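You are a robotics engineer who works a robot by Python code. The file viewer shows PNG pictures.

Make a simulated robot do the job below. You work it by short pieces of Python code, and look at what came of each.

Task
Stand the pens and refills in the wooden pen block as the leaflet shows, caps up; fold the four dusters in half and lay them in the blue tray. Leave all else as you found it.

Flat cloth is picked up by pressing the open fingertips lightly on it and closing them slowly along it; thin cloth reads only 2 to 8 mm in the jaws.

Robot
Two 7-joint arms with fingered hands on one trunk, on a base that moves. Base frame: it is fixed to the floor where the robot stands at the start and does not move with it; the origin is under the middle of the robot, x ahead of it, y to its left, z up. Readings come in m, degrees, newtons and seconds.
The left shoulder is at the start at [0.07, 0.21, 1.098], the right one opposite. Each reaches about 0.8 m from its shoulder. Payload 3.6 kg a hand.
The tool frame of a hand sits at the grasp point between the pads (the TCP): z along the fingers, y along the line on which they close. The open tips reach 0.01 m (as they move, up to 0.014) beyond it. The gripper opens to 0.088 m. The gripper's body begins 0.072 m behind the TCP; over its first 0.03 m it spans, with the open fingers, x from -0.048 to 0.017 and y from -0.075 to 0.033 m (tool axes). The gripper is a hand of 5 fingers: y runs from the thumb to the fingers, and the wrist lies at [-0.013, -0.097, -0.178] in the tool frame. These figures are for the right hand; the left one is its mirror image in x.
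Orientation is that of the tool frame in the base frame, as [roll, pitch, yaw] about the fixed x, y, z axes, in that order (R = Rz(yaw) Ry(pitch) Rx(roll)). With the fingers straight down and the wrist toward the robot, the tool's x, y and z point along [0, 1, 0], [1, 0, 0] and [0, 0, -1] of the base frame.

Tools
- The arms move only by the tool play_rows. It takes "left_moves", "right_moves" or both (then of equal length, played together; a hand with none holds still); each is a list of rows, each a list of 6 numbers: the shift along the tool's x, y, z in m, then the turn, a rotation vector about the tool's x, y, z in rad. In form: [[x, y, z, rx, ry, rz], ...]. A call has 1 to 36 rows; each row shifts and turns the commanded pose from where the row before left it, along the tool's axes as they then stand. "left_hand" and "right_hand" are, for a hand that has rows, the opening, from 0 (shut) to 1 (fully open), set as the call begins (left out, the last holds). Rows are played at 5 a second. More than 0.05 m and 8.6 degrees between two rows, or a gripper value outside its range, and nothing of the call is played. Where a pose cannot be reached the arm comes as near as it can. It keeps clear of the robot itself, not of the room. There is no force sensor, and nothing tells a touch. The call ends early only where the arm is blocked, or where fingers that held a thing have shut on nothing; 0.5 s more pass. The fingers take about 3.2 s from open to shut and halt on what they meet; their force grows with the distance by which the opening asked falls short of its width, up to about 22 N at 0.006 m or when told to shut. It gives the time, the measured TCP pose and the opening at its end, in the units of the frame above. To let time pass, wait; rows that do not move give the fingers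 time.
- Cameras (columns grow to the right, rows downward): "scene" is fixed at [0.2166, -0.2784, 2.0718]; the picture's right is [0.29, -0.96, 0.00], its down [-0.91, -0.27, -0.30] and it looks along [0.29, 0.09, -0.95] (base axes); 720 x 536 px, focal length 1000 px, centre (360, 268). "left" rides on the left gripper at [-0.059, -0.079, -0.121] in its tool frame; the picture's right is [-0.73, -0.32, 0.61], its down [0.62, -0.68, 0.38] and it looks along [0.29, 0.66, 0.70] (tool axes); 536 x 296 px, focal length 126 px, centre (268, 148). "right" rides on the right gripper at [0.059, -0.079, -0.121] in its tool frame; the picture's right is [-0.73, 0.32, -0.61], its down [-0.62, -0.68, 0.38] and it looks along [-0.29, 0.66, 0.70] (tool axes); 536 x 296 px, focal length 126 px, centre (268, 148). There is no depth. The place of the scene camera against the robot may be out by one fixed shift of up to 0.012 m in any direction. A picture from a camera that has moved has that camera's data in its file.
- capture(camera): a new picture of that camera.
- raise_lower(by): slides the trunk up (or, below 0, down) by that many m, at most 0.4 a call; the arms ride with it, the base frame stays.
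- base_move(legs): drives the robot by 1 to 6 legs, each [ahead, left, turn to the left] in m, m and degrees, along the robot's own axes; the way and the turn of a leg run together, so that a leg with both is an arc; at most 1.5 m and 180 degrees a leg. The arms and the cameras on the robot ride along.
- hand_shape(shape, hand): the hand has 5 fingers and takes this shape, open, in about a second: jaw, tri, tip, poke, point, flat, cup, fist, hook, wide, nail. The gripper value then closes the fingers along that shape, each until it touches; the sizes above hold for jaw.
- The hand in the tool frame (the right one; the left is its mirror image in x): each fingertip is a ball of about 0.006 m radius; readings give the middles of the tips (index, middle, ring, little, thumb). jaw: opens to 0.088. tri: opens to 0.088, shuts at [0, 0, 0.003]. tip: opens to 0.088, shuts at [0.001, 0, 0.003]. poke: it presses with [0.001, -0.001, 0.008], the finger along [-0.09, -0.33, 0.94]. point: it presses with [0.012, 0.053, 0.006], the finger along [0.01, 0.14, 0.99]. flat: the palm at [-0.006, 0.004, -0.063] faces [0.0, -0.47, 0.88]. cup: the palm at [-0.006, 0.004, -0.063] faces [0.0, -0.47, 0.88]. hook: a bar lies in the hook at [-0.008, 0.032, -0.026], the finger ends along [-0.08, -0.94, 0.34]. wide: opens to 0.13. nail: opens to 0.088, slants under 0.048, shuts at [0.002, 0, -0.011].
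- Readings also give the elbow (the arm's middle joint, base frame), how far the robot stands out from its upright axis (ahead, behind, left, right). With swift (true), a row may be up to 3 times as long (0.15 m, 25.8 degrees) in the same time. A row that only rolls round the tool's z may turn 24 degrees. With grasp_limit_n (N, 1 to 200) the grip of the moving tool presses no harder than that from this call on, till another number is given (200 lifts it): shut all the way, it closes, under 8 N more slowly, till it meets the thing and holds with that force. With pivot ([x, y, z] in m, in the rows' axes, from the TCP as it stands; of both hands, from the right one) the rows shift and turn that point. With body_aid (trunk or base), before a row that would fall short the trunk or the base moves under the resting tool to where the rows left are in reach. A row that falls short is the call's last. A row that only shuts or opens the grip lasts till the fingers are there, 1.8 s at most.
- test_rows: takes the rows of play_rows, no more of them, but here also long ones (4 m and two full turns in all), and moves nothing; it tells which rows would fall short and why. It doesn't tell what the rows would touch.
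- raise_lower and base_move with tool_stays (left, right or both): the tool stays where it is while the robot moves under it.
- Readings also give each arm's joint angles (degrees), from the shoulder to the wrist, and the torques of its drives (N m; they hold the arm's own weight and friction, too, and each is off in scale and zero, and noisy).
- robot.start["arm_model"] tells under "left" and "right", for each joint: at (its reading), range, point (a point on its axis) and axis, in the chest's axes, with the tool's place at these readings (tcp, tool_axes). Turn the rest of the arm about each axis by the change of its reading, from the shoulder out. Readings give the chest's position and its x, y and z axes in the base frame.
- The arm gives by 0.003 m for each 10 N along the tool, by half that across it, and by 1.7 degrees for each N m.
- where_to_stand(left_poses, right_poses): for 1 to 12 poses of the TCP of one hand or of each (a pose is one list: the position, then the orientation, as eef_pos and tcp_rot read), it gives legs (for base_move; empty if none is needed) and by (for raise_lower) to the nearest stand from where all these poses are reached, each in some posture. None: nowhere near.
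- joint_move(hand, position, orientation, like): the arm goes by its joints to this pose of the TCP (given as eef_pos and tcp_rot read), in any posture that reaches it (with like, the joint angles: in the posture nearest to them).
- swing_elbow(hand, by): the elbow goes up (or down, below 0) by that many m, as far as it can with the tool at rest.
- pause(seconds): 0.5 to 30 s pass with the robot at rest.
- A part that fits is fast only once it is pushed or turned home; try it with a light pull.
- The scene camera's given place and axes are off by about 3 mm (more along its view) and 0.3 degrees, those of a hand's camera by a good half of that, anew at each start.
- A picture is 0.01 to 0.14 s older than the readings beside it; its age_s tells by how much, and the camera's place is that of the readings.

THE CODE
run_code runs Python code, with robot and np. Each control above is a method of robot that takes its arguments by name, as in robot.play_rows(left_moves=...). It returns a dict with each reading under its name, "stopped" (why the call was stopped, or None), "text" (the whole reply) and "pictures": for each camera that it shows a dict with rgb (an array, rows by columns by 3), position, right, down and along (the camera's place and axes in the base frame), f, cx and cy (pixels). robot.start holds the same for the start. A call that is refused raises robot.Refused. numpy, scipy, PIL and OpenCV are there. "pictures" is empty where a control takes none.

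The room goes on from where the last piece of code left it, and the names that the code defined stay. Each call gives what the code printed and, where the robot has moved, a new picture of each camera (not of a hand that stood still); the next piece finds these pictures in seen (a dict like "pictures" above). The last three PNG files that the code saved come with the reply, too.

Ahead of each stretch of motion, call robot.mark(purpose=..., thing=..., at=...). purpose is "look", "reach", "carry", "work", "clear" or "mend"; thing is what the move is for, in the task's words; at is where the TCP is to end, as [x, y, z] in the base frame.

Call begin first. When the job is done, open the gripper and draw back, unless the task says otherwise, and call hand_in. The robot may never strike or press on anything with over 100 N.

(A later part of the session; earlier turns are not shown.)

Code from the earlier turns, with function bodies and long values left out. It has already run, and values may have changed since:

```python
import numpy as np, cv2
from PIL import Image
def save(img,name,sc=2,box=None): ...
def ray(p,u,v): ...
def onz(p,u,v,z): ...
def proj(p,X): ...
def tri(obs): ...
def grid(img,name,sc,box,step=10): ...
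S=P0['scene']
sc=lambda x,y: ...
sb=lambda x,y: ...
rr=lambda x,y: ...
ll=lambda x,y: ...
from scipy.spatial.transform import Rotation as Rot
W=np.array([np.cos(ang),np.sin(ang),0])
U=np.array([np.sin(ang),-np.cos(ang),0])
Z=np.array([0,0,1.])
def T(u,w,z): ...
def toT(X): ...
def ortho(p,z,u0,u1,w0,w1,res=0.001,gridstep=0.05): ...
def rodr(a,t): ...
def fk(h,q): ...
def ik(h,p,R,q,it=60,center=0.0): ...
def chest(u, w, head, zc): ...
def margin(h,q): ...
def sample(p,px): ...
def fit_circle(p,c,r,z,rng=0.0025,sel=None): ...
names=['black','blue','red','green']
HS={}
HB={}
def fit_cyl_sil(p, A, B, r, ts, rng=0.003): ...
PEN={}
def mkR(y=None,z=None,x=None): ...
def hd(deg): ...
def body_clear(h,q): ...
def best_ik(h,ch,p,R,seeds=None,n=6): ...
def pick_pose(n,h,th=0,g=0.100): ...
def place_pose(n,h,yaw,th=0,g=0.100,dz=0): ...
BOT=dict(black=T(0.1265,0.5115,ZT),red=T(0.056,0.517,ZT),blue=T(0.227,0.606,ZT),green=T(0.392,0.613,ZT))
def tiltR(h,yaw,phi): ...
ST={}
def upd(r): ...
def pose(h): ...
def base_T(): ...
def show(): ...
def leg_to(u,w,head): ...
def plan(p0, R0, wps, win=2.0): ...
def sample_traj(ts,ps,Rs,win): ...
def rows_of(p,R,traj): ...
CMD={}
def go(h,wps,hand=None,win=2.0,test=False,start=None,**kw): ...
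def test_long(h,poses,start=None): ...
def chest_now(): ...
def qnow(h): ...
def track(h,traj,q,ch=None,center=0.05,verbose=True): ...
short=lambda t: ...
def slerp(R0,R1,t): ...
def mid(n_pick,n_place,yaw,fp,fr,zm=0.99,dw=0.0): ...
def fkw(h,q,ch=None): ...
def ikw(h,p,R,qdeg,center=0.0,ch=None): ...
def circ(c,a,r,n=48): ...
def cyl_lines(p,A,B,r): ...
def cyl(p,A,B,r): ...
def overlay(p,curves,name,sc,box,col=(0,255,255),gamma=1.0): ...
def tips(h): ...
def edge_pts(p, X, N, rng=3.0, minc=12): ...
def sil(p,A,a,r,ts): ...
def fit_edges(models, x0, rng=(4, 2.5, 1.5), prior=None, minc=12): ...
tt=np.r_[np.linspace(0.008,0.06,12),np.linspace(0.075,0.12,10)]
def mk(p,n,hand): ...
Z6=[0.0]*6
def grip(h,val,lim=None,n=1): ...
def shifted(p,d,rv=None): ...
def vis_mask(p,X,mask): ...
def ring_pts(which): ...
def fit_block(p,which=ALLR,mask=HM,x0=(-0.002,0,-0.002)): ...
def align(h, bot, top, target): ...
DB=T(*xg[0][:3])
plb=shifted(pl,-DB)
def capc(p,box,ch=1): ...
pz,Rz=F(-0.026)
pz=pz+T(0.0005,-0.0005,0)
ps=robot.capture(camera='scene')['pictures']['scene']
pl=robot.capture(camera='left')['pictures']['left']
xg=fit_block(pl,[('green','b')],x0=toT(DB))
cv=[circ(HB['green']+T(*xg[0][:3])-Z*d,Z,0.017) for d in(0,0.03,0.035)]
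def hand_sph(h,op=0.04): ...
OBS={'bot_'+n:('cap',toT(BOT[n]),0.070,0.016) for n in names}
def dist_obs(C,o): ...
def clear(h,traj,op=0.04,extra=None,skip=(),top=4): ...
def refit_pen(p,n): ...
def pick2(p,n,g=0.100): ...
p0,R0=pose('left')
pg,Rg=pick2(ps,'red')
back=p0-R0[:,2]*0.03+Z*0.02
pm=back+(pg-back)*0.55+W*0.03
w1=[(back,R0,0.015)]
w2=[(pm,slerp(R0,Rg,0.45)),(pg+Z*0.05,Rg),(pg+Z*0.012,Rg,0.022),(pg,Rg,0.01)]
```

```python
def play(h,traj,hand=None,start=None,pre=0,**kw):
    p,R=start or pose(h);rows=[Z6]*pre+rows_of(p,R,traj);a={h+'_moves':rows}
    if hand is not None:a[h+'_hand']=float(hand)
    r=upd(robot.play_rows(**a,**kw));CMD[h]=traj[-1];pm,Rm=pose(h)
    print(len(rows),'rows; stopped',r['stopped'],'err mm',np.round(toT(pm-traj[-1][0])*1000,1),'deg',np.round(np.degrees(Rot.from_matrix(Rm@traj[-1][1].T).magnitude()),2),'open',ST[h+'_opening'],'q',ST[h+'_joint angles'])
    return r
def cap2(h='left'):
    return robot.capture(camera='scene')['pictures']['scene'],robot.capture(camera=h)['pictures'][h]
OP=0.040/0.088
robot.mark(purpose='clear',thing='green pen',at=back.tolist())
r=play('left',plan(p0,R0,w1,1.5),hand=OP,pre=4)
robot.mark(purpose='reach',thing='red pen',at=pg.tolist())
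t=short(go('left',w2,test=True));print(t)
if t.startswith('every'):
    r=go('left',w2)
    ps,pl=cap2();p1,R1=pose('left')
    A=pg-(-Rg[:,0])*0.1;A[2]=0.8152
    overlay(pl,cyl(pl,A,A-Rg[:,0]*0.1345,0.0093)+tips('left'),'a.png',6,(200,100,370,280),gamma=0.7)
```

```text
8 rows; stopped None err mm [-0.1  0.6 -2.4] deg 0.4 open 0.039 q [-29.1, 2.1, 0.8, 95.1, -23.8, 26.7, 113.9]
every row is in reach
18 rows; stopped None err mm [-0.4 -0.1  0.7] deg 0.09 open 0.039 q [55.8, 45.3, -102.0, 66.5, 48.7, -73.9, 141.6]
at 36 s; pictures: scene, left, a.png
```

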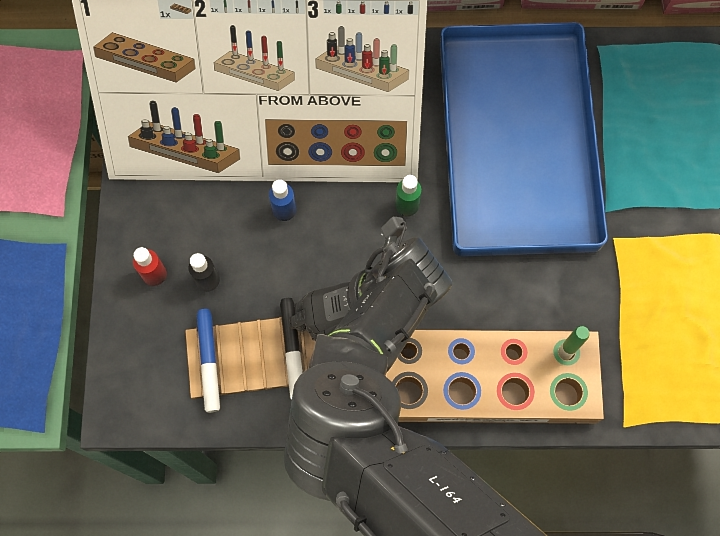

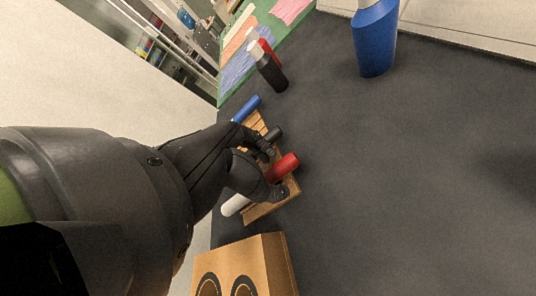

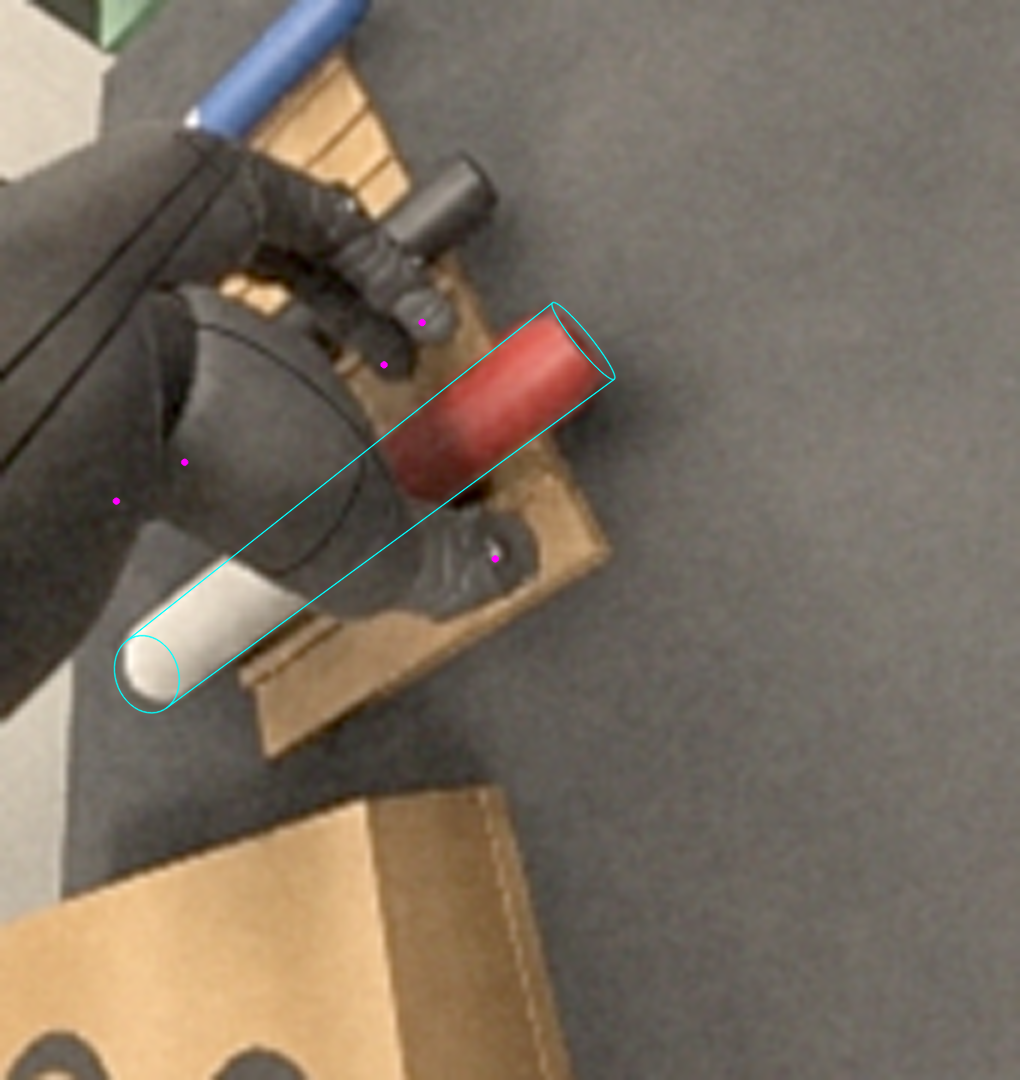

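```python
DB=T(-0.0012,0.0025,-0.0017)
FOOT=np.array([0.0965,-0.001,0.0056])
def pen_target(n,dz,yaw=-48):
    R=mkR(x=-Z,z=hd(yaw));return HS[n]+DB+Z*dz-R@FOOT,R
def carry_pen(n,lim=10,yaw=-48):
    r=upd(robot.play_rows(left_moves=[[0,0,0.0012,0,0,0],Z6],left_hand=0.0,grasp_limit_n=lim))
    print('grip',r['stopped'],ST['time_s'],ST['left_opening'],ST['left_fingertips'],toT(pose('left')[0]))
    if ST['left_opening']>0.021: grip('left',0,lim)
    if not 0.011<ST['left_opening']<0.021: return False
    p0,R0=pose('left');pp,Rp=pen_target(n,0.009,yaw)
    robot.mark(purpose='carry',thing=n+' pen',at=pen_target(n,-0.03,yaw)[0].tolist())
    for fp,fr,dw in((0.45,0.6,0.02),(0.3,0.55,0.03),(0.5,0.5,0.0),(0.3,0.7,0.04),(0.6,0.5,0.02)):
        pm=p0+(pp-p0)*fp+W*dw;pm[2]=0.98
        wps=[(p0+Z*0.035,R0,0.015),(pm,slerp(R0,Rp,fr)),(pp+Z*0.03,Rp),(pp,Rp,0.015)]
        t=short(go('left',wps,test=True));c=clear('left',plan(p0,R0,wps)[2:],0.018,extra=[[*FOOT,0.009],[0.06,0,0.005,0.009]],skip=('table',));print(t[:100],c)
        if t.startswith('every') and c[0][0]>-0.001:
            go('left',wps);return True
    return False
ok=carry_pen('red');print(ok,ST['left_fingertips'])
def look_pen(n):
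    global ps,pl,plb,DB,BOX
    ps,pl=cap2();xg=fit_block(pl,[(n,'s'),(n,'b')],x0=toT(DB));print('block',xg);DB=T(*xg[0][:3]);plb=shifted(pl,-DB)
    c=proj(ps,HS[n]).astype(int);BOX=(c[0]-30,c[1]-50,c[0]+50,c[1]+30)
def pen_fit(n,x0=None):
    p1,R1=pose('left');A0=p1+R1@FOOT-DB;a0=-R1[:,0]
    def ax(x):
        A=A0+T(x[0],x[1],x[4]);a=a0+T(x[2],x[3],0)/0.1;return A,a/np.linalg.norm(a)
    def fh(x):
        A,a=ax(x);ts=np.r_[np.linspace(0.006,0.034,10),np.linspace(0.112,0.122,4)];return sil(plb,A,a,0.0094,(ts,ts))
    def ft(x):
        A,a=ax(x);c=circ(A+a*0.1315,a,0.0078,24)[:-1];return c,(c-c.mean(0))/0.0078
    def fs(x):
        A,a=ax(x);v=ps['position']-A;v-=a*(v@a);v/=np.linalg.norm(v);nn=np.cross(a,v);th=np.radians(np.linspace(-70,70,11));e=np.cos(th)[:,None]*v+np.sin(th)[:,None]*nn
        return np.vstack([A+a*0.002+e*0.009,A+a*0.06+e*0.0094]),np.vstack([e,e])
    x,sd,md,c=fit_edges([(plb,fh,1),(ps,ft,1),(ps,fs,1)],x0 if x0 is not None else [0,0,0,0,0],rng=(4,3,2,1.5),prior=lambda x:np.array([x[4]/0.001]))
    A,a=ax(x);print('fit',x,sd,md,c)
    i1=overlay(plb,cyl(plb,A,A+a*0.1315,0.0093),None,8,(190,130,320,240));i2=overlay(ps,cyl(ps,A,A+a*0.1315,0.0093),None,11,BOX)
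    Image.fromarray(np.hstack([i1,i2])).save('a.png');return A,A+a*0.1315
if ok:
    look_pen('red');bot,top=pen_fit('red');F=align('left',bot,top,HS['red'])
```

```text
grip None 36.7 0.017 [[-0.0068, 0.015, 0.0033], [0.0067, 0.0141, 0.004], [0.0208, -0.0055, -0.0464], [0.0311, -0.0075, -0.052], [0.0002, -0.0159, 0.0037]] [0.2884 0.4529 0.8207]
every row is in reach [(-0.001, 'block', 16, 22), (0.044, 'pen_green', 16, 2), (0.101, 'bot_green', 0, 21), (0.122, 'bot_black', 0, 3)]
every row is in reach [(-0.001, 'block', 16, 22), (0.044, 'pen_green', 16, 2), (0.101, 'bot_green', 0, 21), (0.121, 'bot_black', 0, 3)]
every row is in reach [(-0.001, 'block', 16, 22), (0.044, 'pen_green', 16, 2), (0.102, 'bot_green', 0, 21), (0.122, 'bot_black', 0, 3)]
every row is in reach [(-0.001, 'block', 17, 22), (0.044, 'pen_green', 17, 2), (0.099, 'bot_green', 0, 21), (0.121, 'bot_black', 0, 3)]
every row is in reach [(-0.001, 'block', 16, 22), (0.044, 'pen_green', 16, 2), (0.101, 'bot_green', 0, 21), (0.123, 'bot_black', 0, 3)]
False [[-0.0068, 0.015, 0.0033], [0.0067, 0.0141, 0.004], [0.0208, -0.0055, -0.0464], [0.0311, -0.0075, -0.052], [0.0002, -0.0159, 0.0037]]
at 37 s; pictures: scene, left
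```

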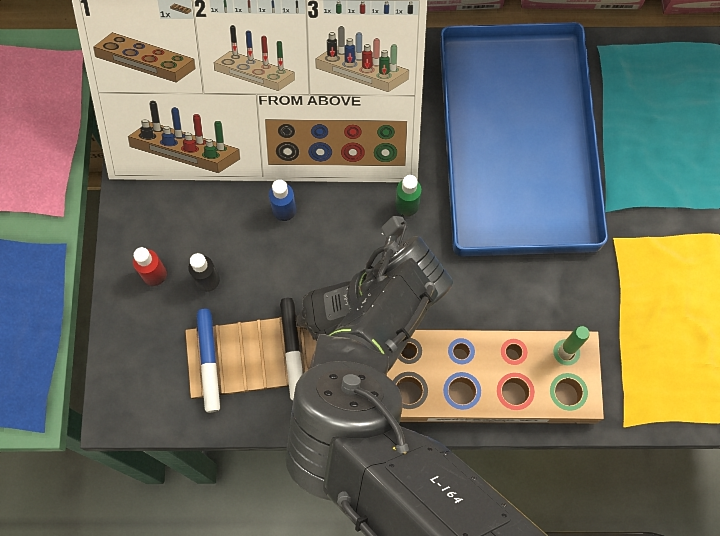

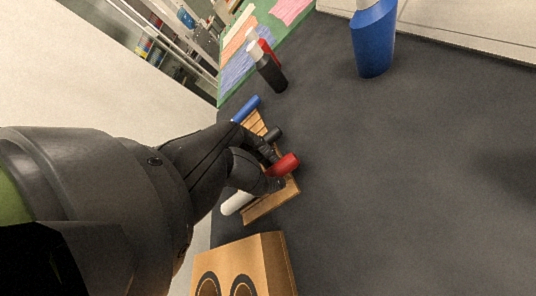

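```python
def grasp_pen(lim=10):
    r=upd(robot.play_rows(left_moves=[[0,0,0.0012,0,0,0],Z6],left_hand=0.0,grasp_limit_n=lim))
    print('grip',r['stopped'],ST['time_s'],ST['left_opening'],ST['left_fingertips'],toT(pose('left')[0]))
    if ST['left_opening']>0.021: grip('left',0,lim)
    return 0.011<ST['left_opening']<0.021
def carry_pen(n,yaw=-48):
    p0,R0=pose('left');pp,Rp=pen_target(n,0.009,yaw)
    robot.mark(purpose='carry',thing=n+' pen',at=pen_target(n,-0.03,yaw)[0].tolist())
    for fp,fr,dw in((0.45,0.6,0.02),(0.3,0.55,0.03),(0.5,0.5,0.0),(0.3,0.7,0.04),(0.6,0.5,0.02)):
        pm=p0+(pp-p0)*fp+W*dw;pm[2]=0.98
        wps=[(p0+Z*0.035,R0,0.015),(pm,slerp(R0,Rp,fr)),(pp+Z*0.03,Rp),(pp,Rp,0.015)]
        t=short(go('left',wps,test=True));c=clear('left',plan(p0,R0,wps)[2:],0.018,extra=[[0.0875,0,0.005,0.009],[0.06,0,0.005,0.009]],skip=('table',));print(t[:100],c)
        if t.startswith('every') and c[0][0]>0.004:
            go('left',wps);return True
    return False
ok=carry_pen('red');print(ok,ST['left_fingertips'])
if ok:
    look_pen('red');bot,top=pen_fit('red');F=align('left',bot,top,HS['red'])
```

```text
every row is in reach [(0.008, 'block', 16, 22), (0.044, 'pen_green', 16, 2), (0.101, 'bot_green', 0, 21), (0.122, 'bot_black', 0, 3)]
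19 rows; stopped None err mm [-0.5 -1.2 -1.1] deg 0.25 open 0.0116 q [-26.5, -0.5, 11.6, 98.0, -49.4, 29.3, 140.5]
True [[-0.0076, 0.0131, 0.0038], [0.0067, 0.0141, 0.004], [0.0209, -0.004, -0.0548], [0.0307, -0.0034, -0.0591], [0.0009, -0.0122, 0.0033]]
block (array([-0.0012,  0.0029, -0.0012,  0.0001]), array([0.0002, 0.0003, 0.0005, 0.0001]), np.float64(0.0816465478776134), [45])
fit [-0.0042  0.0074  0.0028 -0.0062 -0.0003] [0.0001 0.0002 0.0001 0.0002 0.0004] 0.13697746866098595 [28, 24, 22]
lean 3.9 foot off mm [-5.1  5.8  7.1] foot in tool [0.0968 0.0074 0.0074] top in tool [-0.0344 -0.0011  0.0047]
at 42 s; pictures: scene, left, a.png
```

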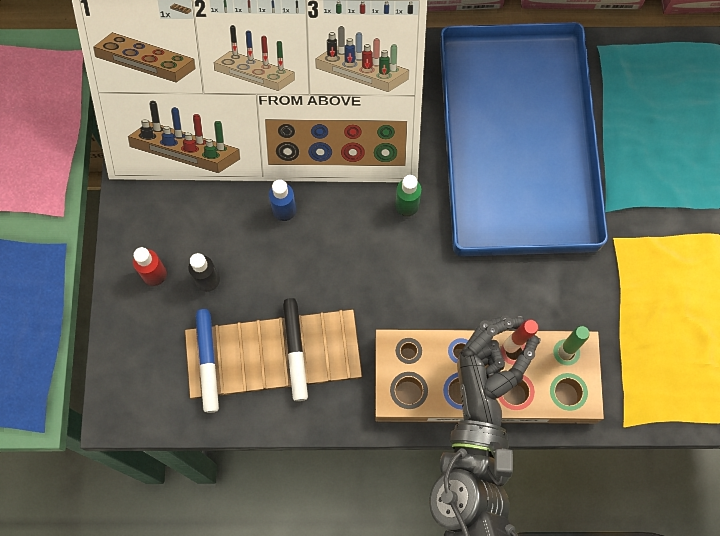

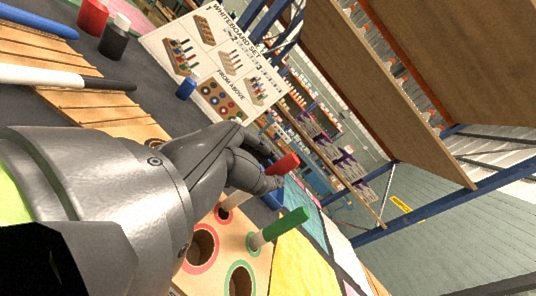

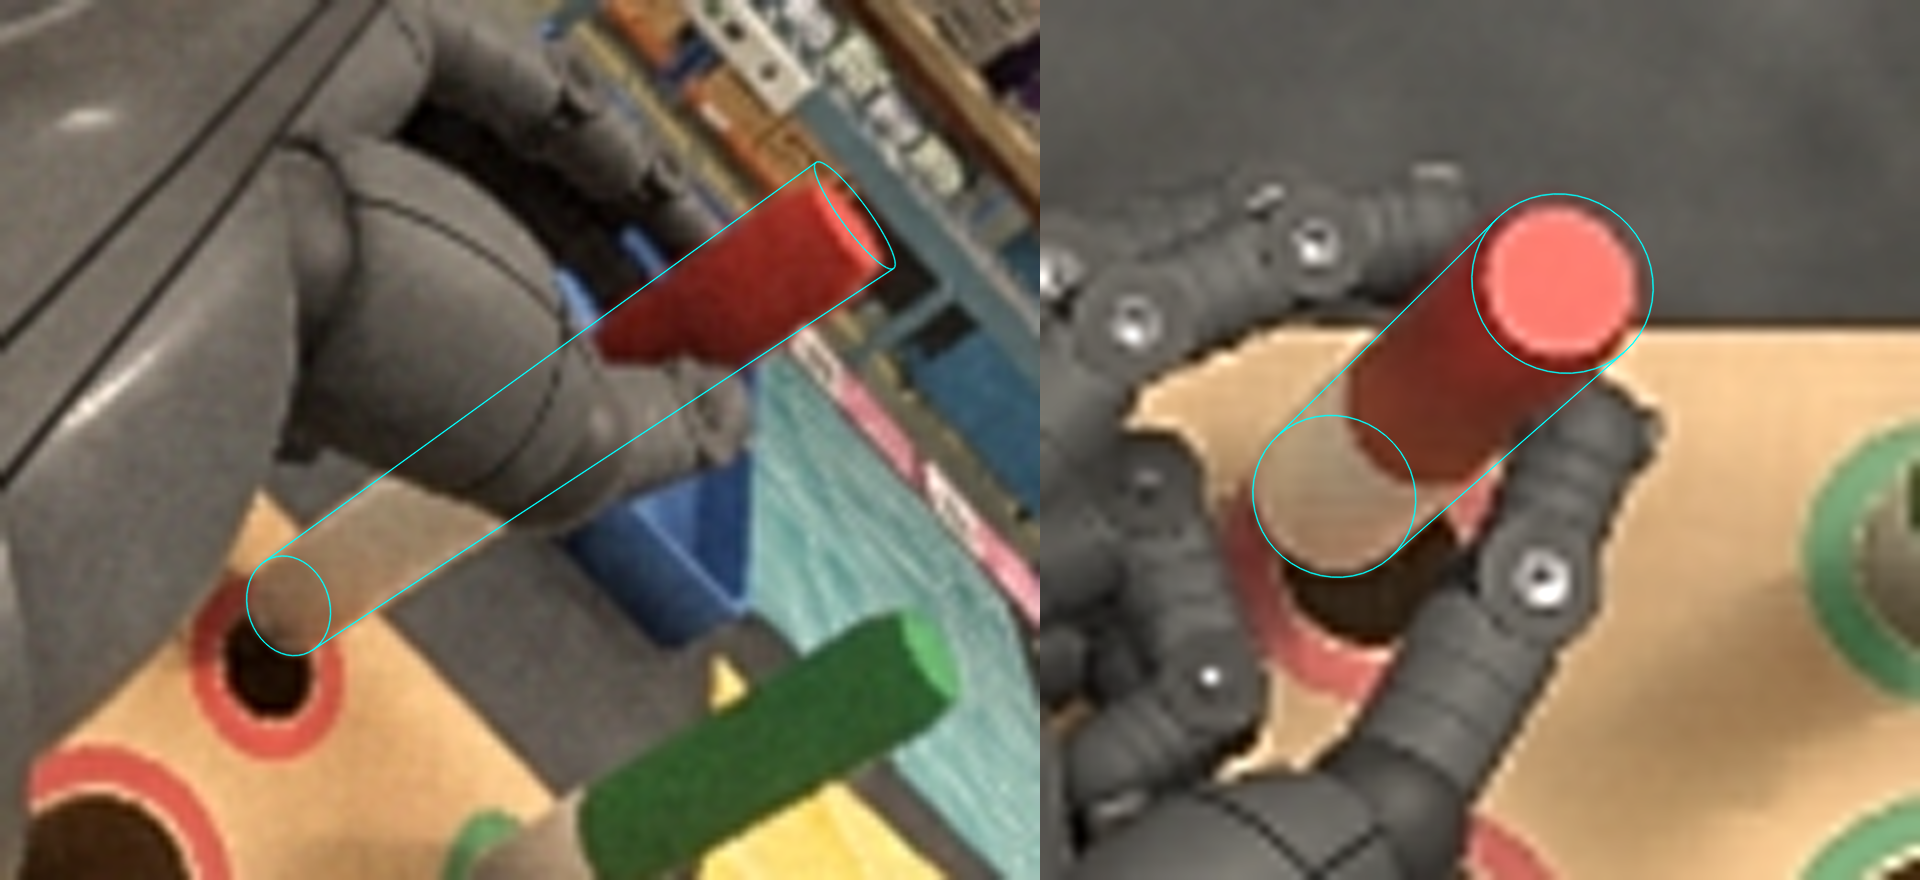

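```python
r=upd(robot.pause(seconds=1.0));print(ST['left_opening'],ST['left_fingertips'])
look_pen('red');bot,top=pen_fit('red',[-0.002,0.004,0.001,-0.003,0]);F=align('left',bot,top,HS['red'])
```

```text
0.0124 [[-0.0065, 0.0131, 0.0028], [0.0067, 0.0141, 0.004], [0.0209, -0.004, -0.0548], [0.0307, -0.0034, -0.0591], [0.0009, -0.0122, 0.0033]]
block (array([-0.0012,  0.0027, -0.0008,  0.0001]), array([0.0002, 0.0003, 0.0005, 0.0001]), np.float64(0.06863196311817507), [44])
fit [-0.0019  0.0048  0.0003 -0.0038 -0.0003] [0.0001 0.0002 0.0001 0.0002 0.0005] 0.18520029152856526 [28, 23, 22]
lean 2.2 foot off mm [-2.9  3.4  6.8] foot in tool [0.0968 0.0039 0.0074] top in tool [-0.0346 -0.0002  0.0043]
at 43 s; pictures: scene, a.png
```

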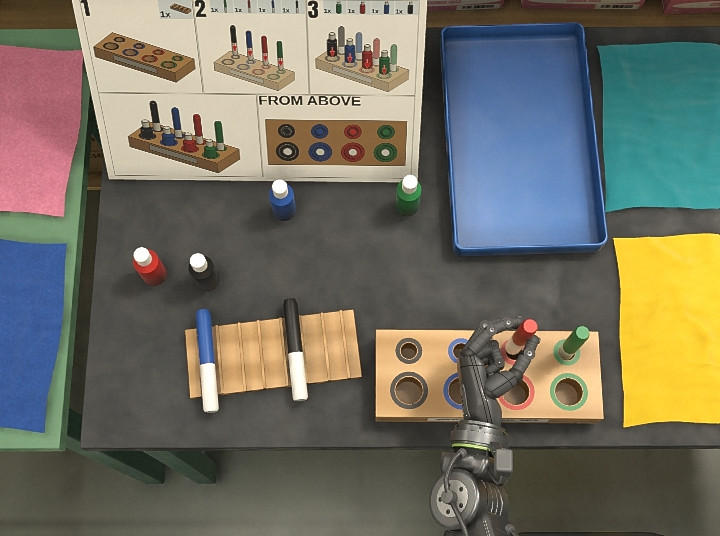

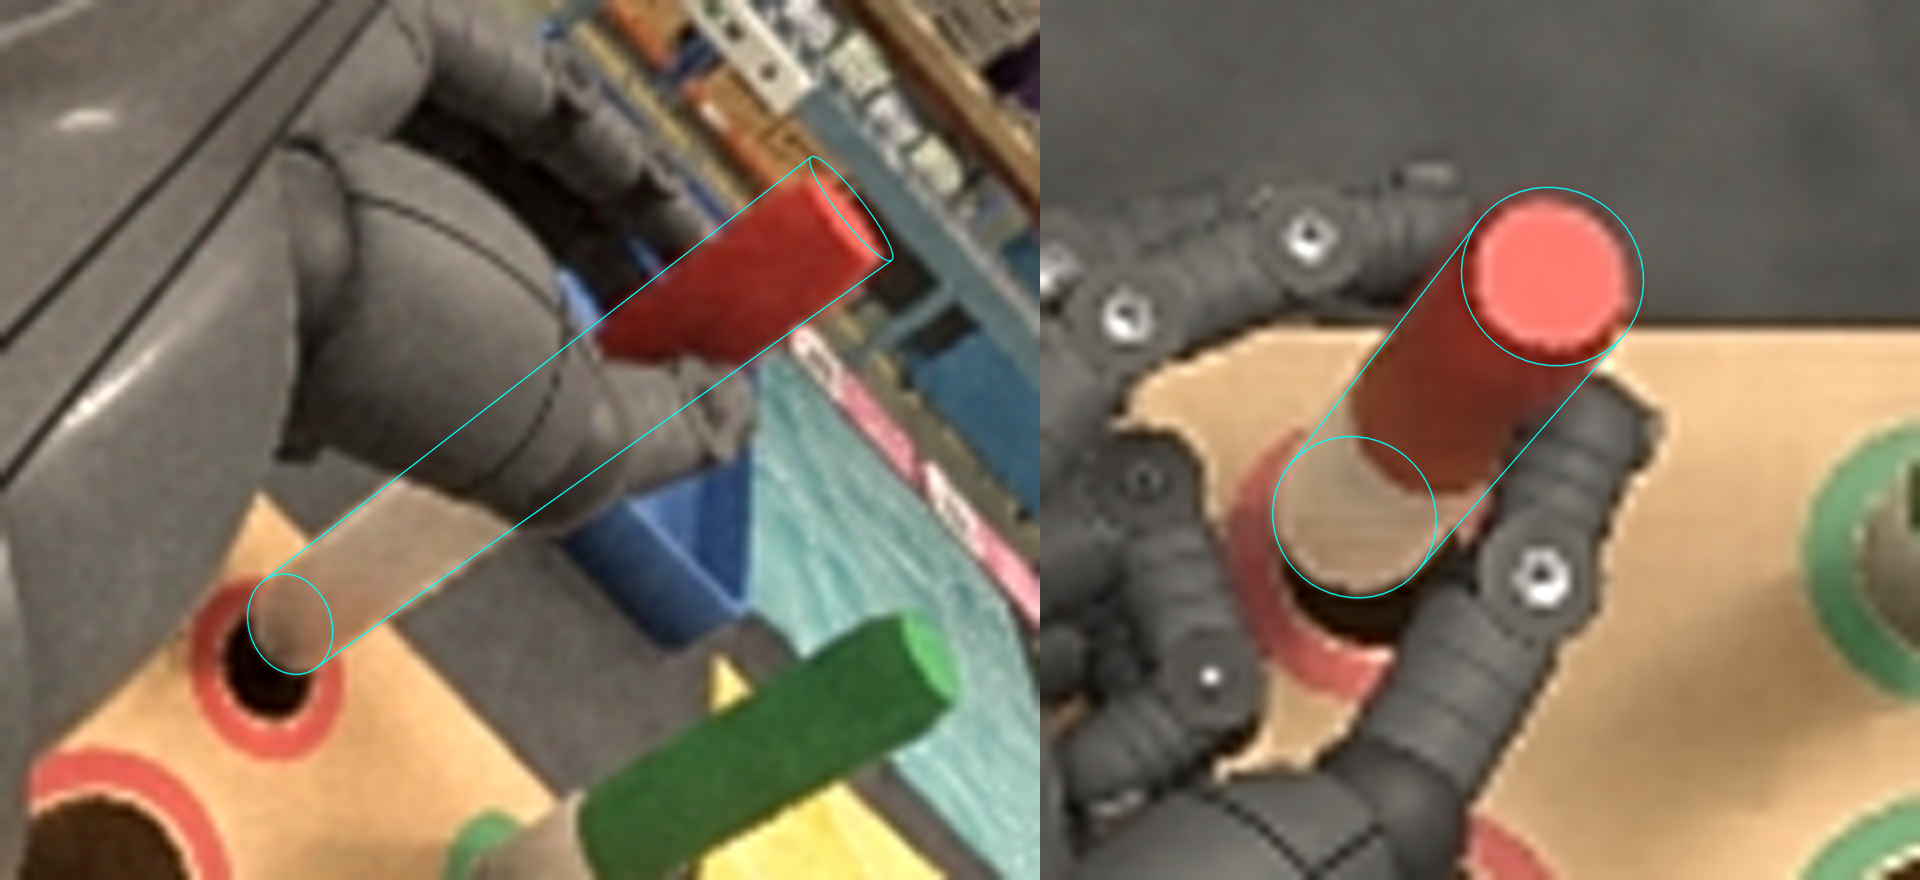

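```python
def rel_start(h):
    return CMD[h]
pa,Ra=F(0.002);pb,Rb=F(-0.005)
lead=Ra[:,1]*0.0007
r=play('left',[(pa+lead+Z*0.002,Ra),(pa+lead,Ra),(pb+lead,Rb)]);print(ST['left_fingertips'],ST['left_joint torques'])
look_pen('red');bot,top=pen_fit('red',[0,0.002,0,-0.002,0]);F2=align('left',bot,top,HS['red'])
```

```text
3 rows; stopped None err mm [ 0.6 -0.5  0.2] deg 0.24 open 0.0124 q [-26.8, 2.7, 8.2, 96.9, -43.6, 25.8, 137.1]
[[-0.0065, 0.0131, 0.0028], [0.0067, 0.0141, 0.004], [0.0209, -0.004, -0.0548], [0.0307, -0.0034, -0.0591], [0.0009, -0.0122, 0.0033]] [1.62, 1.98, 1.28, 5.79, 0.26, 0.57, -0.16]
block (array([-0.0014,  0.0025, -0.0009,  0.    ]), array([0.0002, 0.0003, 0.0005, 0.0001]), np.float64(0.0732491918126026), [43])
fit [-0.0025  0.0035  0.0007 -0.0031 -0.0001] [0.0002 0.0002 0.0002 0.0002 0.0003] 0.2636711170343221 [27, 23, 21]
lean 0.2 foot off mm [-0.  -0.7 -4.3] foot in tool [0.0964 0.0033 0.0061] top in tool [-0.035  -0.0004  0.004 ]
at 44 s; pictures: scene, left, a.png
```

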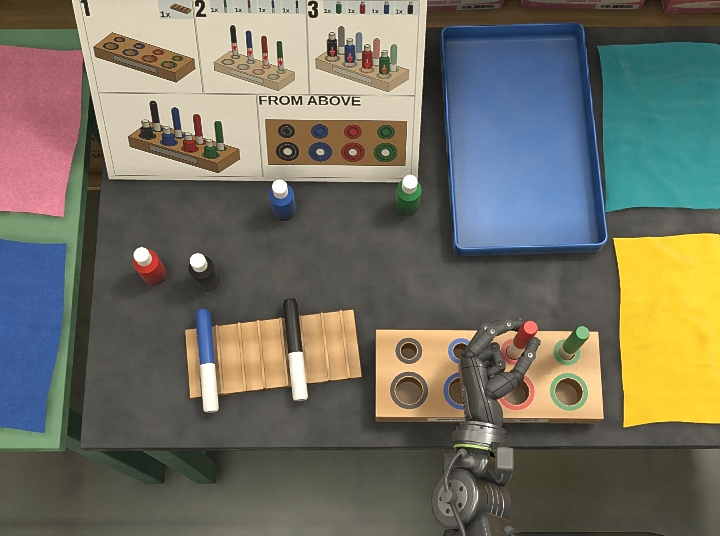

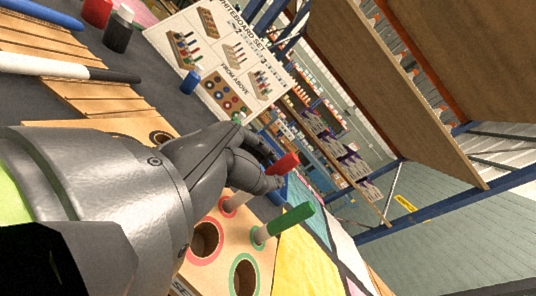

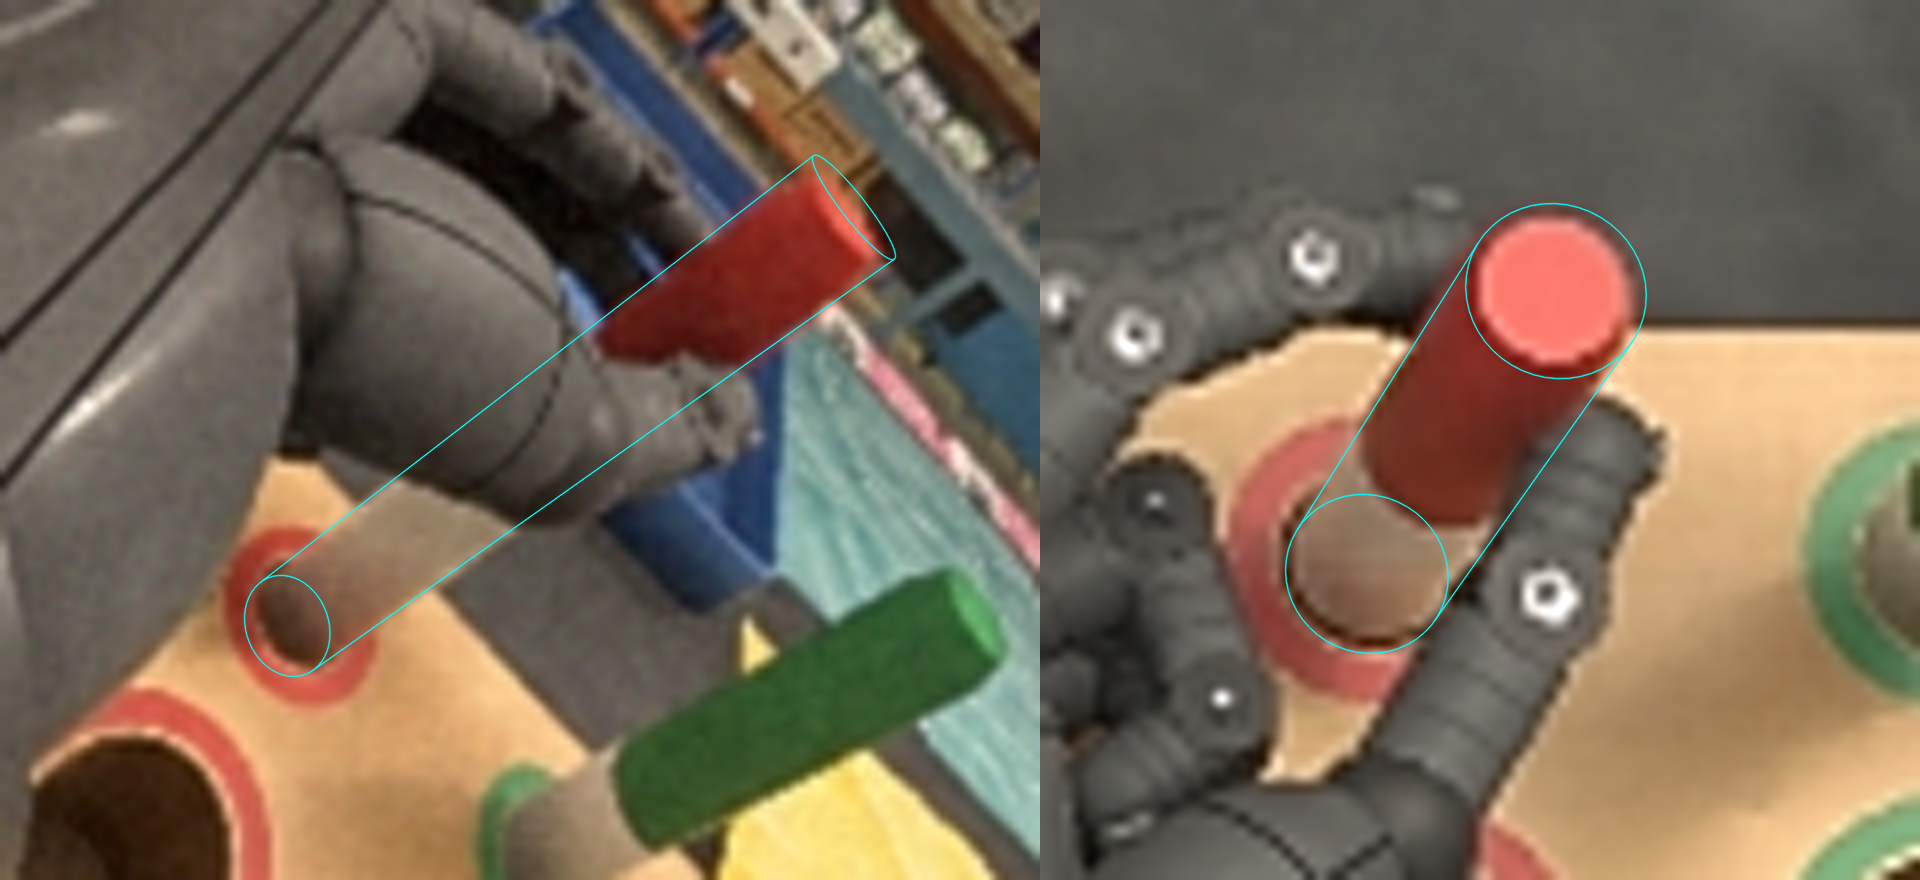

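```python
def seat(F,d=-0.0325):
    r=go('left',[(*F(d+0.006),0.009),(*F(d),0.005)],win=1.0);print(ST['left_joint torques'],toT(pose('left')[0]))
def next_pen(done,n):
    OBS['pen_'+done]=('cap',toT(HS[done]+DB)-[0,0,0.03],0.122,0.0095)
    ps=robot.capture(camera='scene')['pictures']['scene']
    p0,R0=CMD['left'];pg,Rg=pick2(ps,n);print(n,toT(pg),toT(Rg[:,0]))
    back=p0-R0[:,2]*0.03+Z*0.02;w1=[(back,R0,0.015)]
    for fp,fr,dw in((0.55,0.45,0.03),(0.65,0.45,0.03),(0.45,0.45,0.03),(0.55,0.3,0.03)):
        pm=back+(pg-back)*fp+W*dw;pm[2]=0.98
        w2=[(pm,slerp(R0,Rg,fr)),(pg+Z*0.05,Rg),(pg+Z*0.012,Rg,0.022),(pg,Rg,0.01)]
        t=short(go('left',w1+w2,test=True));c=clear('left',plan(p0,R0,w1+w2),skip=('table',));print(t[:100],c)
        if t.startswith('every') and c[0][0]>0.004: break
    else: return False
    robot.mark(purpose='clear',thing=done+' pen',at=back.tolist())
    play('left',plan(p0,R0,w1,1.5),hand=OP,pre=4,start=CMD['left'])
    robot.mark(purpose='reach',thing=n+' pen',at=pg.tolist())
    t=short(go('left',w2,test=True))
    if not t.startswith('every'): print(t);return False
    go('left',w2);ps,pl=cap2()
    A=pg+Rg[:,0]*0.1;A[2]=0.8152
    overlay(pl,cyl(pl,A,A-Rg[:,0]*0.1345,0.0093)+tips('left'),'a.png',6,(200,100,370,280),gamma=0.7);return True
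seat(F2)
e=pose('left')[0][2]-CMD['left'][0][2]
if 0.0004<e<0.005: print(next_pen('red','blue'))
```

```text
5 rows; stopped None err mm [-0.9  0.1  1.6] deg 0.13 open 0.0125 q [-24.2, 2.4, 8.5, 89.3, -38.4, 30.0, 130.4]
[0.29, 1.04, 1.18, 3.54, -0.23, -0.03, -0.27] [0.5173 0.402  0.9073]
blue [0.1263 0.4304 0.8202] [ 0.1298 -0.9915  0.    ]
every row is in reach [(0.008, 'pen_red', 0, 1), (0.017, 'block', 0, 13), (0.039, 'pen_green', 0, 2), (0.046, 'bot_black', 19, 7)]
8 rows; stopped None err mm [-0.3 -0.1 -0.3] deg 0.36 open 0.0401 q [-29.2, 5.7, 9.3, 95.6, -37.0, 28.6, 133.5]
18 rows; stopped None err mm [-0.   0.7 -0.3] deg 0.46 open 0.0401 q [27.7, 43.9, -35.5, 43.5, 18.5, -65.1, 102.2]
True
at 54 s; pictures: scene, left, a.png
```

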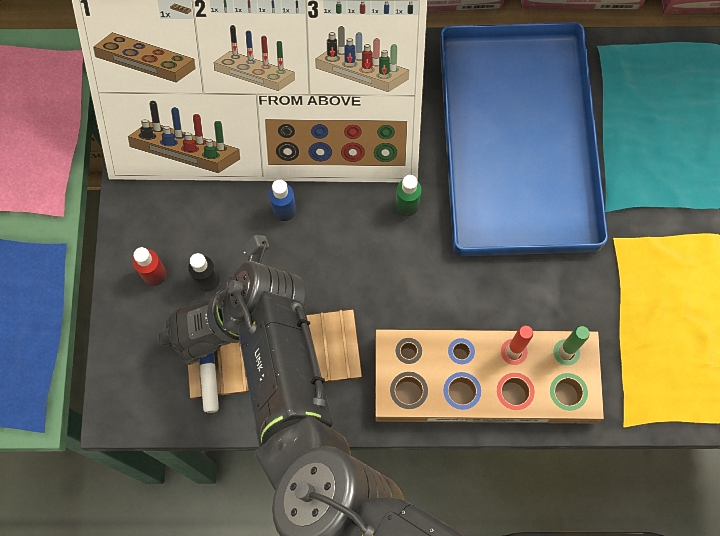

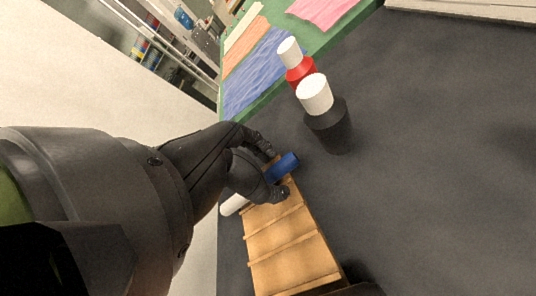

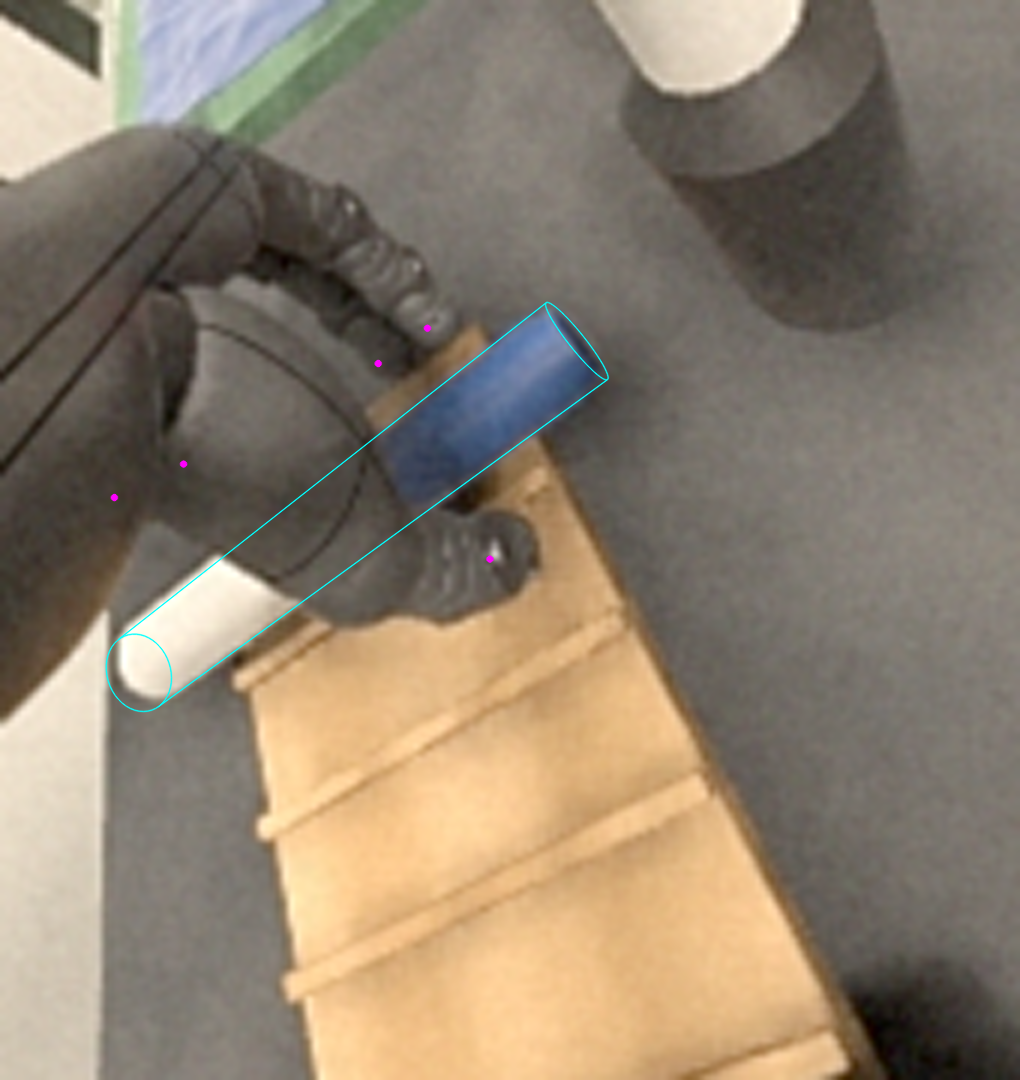

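```python
def grasp_pen(lim=10):
    dz=float(np.clip(pose('left')[0][2]-0.8193,0,0.002))
    r=upd(robot.play_rows(left_moves=[[0,0,dz,0,0,0],Z6],left_hand=0.0,grasp_limit_n=lim))
    print('grip',r['stopped'],ST['time_s'],ST['left_opening'],ST['left_fingertips'],toT(pose('left')[0]))
    if ST['left_opening']>0.021: grip('left',0,lim)
    return 0.011<ST['left_opening']<0.021
FOOT=np.array([0.0965,0.003,0.0065])
ok=grasp_pen() and carry_pen('blue');print(ok,ST['left_fingertips'])
if ok:
    look_pen('blue');bot,top=pen_fit('blue');F=align('left',bot,top,HS['blue'])
```

```text
grip None 56.1 0.0154 [[-0.0071, 0.0096, 0.0026], [0.0063, 0.0123, 0.0031], [0.0207, -0.0062, -0.0504], [0.0312, -0.0074, -0.0561], [0.0004, -0.0179, 0.002]] [0.1257 0.4308 0.8205]
every row is in reach [(0.009, 'block', 16, 22), (0.043, 'pen_red', 16, 2), (0.05, 'bot_black', 2, 0), (0.069, 'bot_red', 0, 3)]
19 rows; stopped None err mm [ 1.1 -1.2 -1.3] deg 0.18 open 0.0135 q [-27.8, 15.2, 7.9, 94.8, -24.1, 27.3, 129.1]
True [[-0.0077, 0.01, 0.0027], [0.0069, 0.0098, 0.0029], [0.0216, -0.0044, -0.0554], [0.0311, -0.005, -0.0587], [0.0006, -0.0169, 0.0019]]
block (array([-0.0009,  0.0029, -0.0011, -0.    ]), array([0.0002, 0.0004, 0.0006, 0.0001]), np.float64(0.07475661817291114), [37])
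fit [-0.002  -0.0031  0.0049 -0.0026 -0.    ] [0.0001 0.0002 0.0001 0.0002 0.0003] 0.2234833271970419 [26, 23, 22]
lean 3.1 foot off mm [-1.4 -4.9  7.9] foot in tool [0.0965 0.002  0.003 ] top in tool [-0.0348 -0.0048  0.0054]
at 61 s; pictures: scene, left, a.png
```

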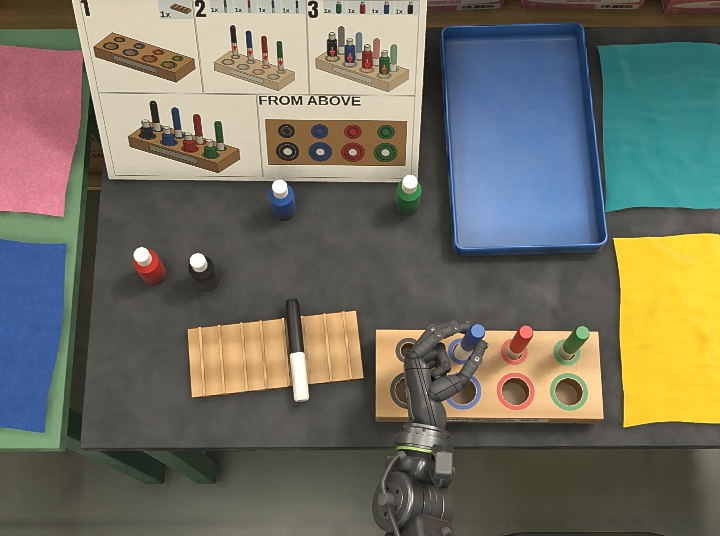

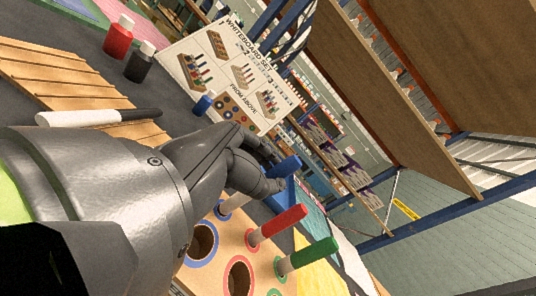

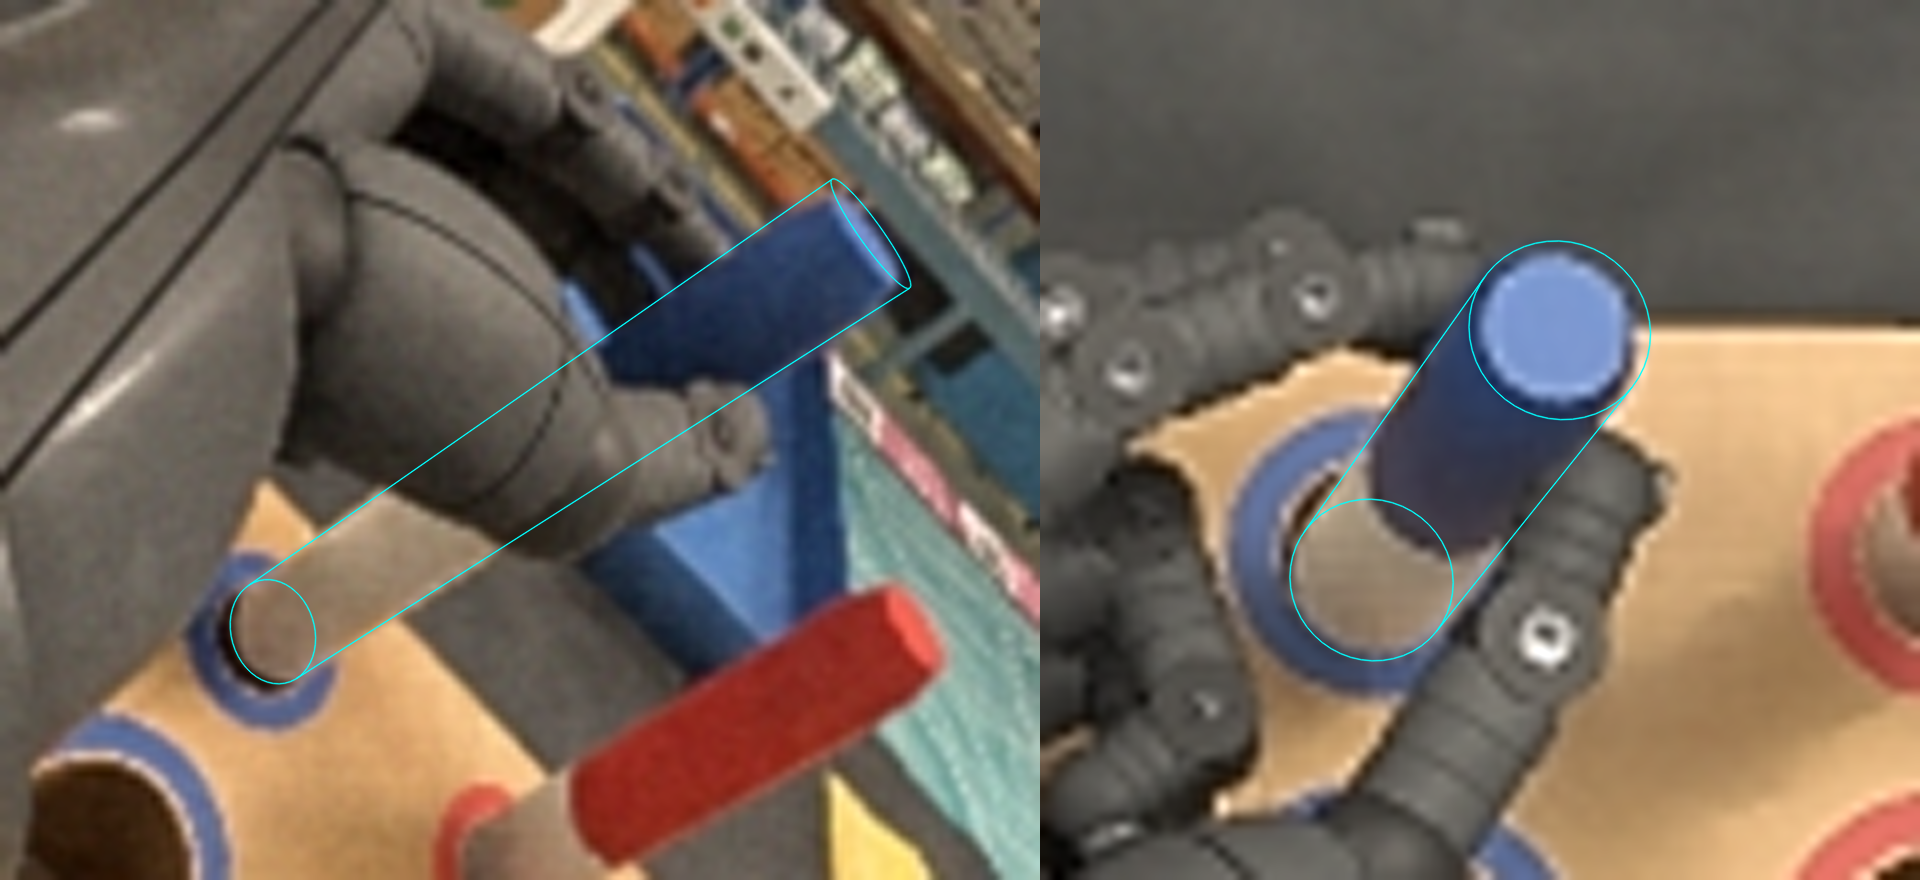

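```python
p1,R1=pose('left');pa,Ra=F(0.003)
Rh=slerp(R1,Ra,0.5);ft=R1.T@(bot+DB-p1)+np.array([0,-0.002,0])
r=go('left',[(HS['blue']+DB+Z*0.003-Rh@ft,Rh,0.005)],win=1.0)
look_pen('blue');bot,top=pen_fit('blue',[0,-0.003,0.002,0,0]);F=align('left',bot,top,HS['blue'])
```

```text
3 rows; stopped None err mm [-0.9 -0.  -0.2] deg 0.31 open 0.0135 q [-26.1, 15.9, 7.3, 92.7, -23.5, 27.4, 130.0]
block (array([-0.0009,  0.0031, -0.0015,  0.    ]), array([0.0002, 0.0003, 0.0005, 0.0001]), np.float64(0.07240476910139748), [41])
fit [-0.0019 -0.003   0.0046 -0.0026 -0.0001] [0.0001 0.0002 0.0001 0.0002 0.0003] 0.25067437967244005 [27, 23, 22]
lean 1.7 foot off mm [-2.5  1.6  3. ] foot in tool [0.0966 0.002  0.0031] top in tool [-0.0348 -0.0046  0.0054]
at 62 s; pictures: scene, left, a.png
```

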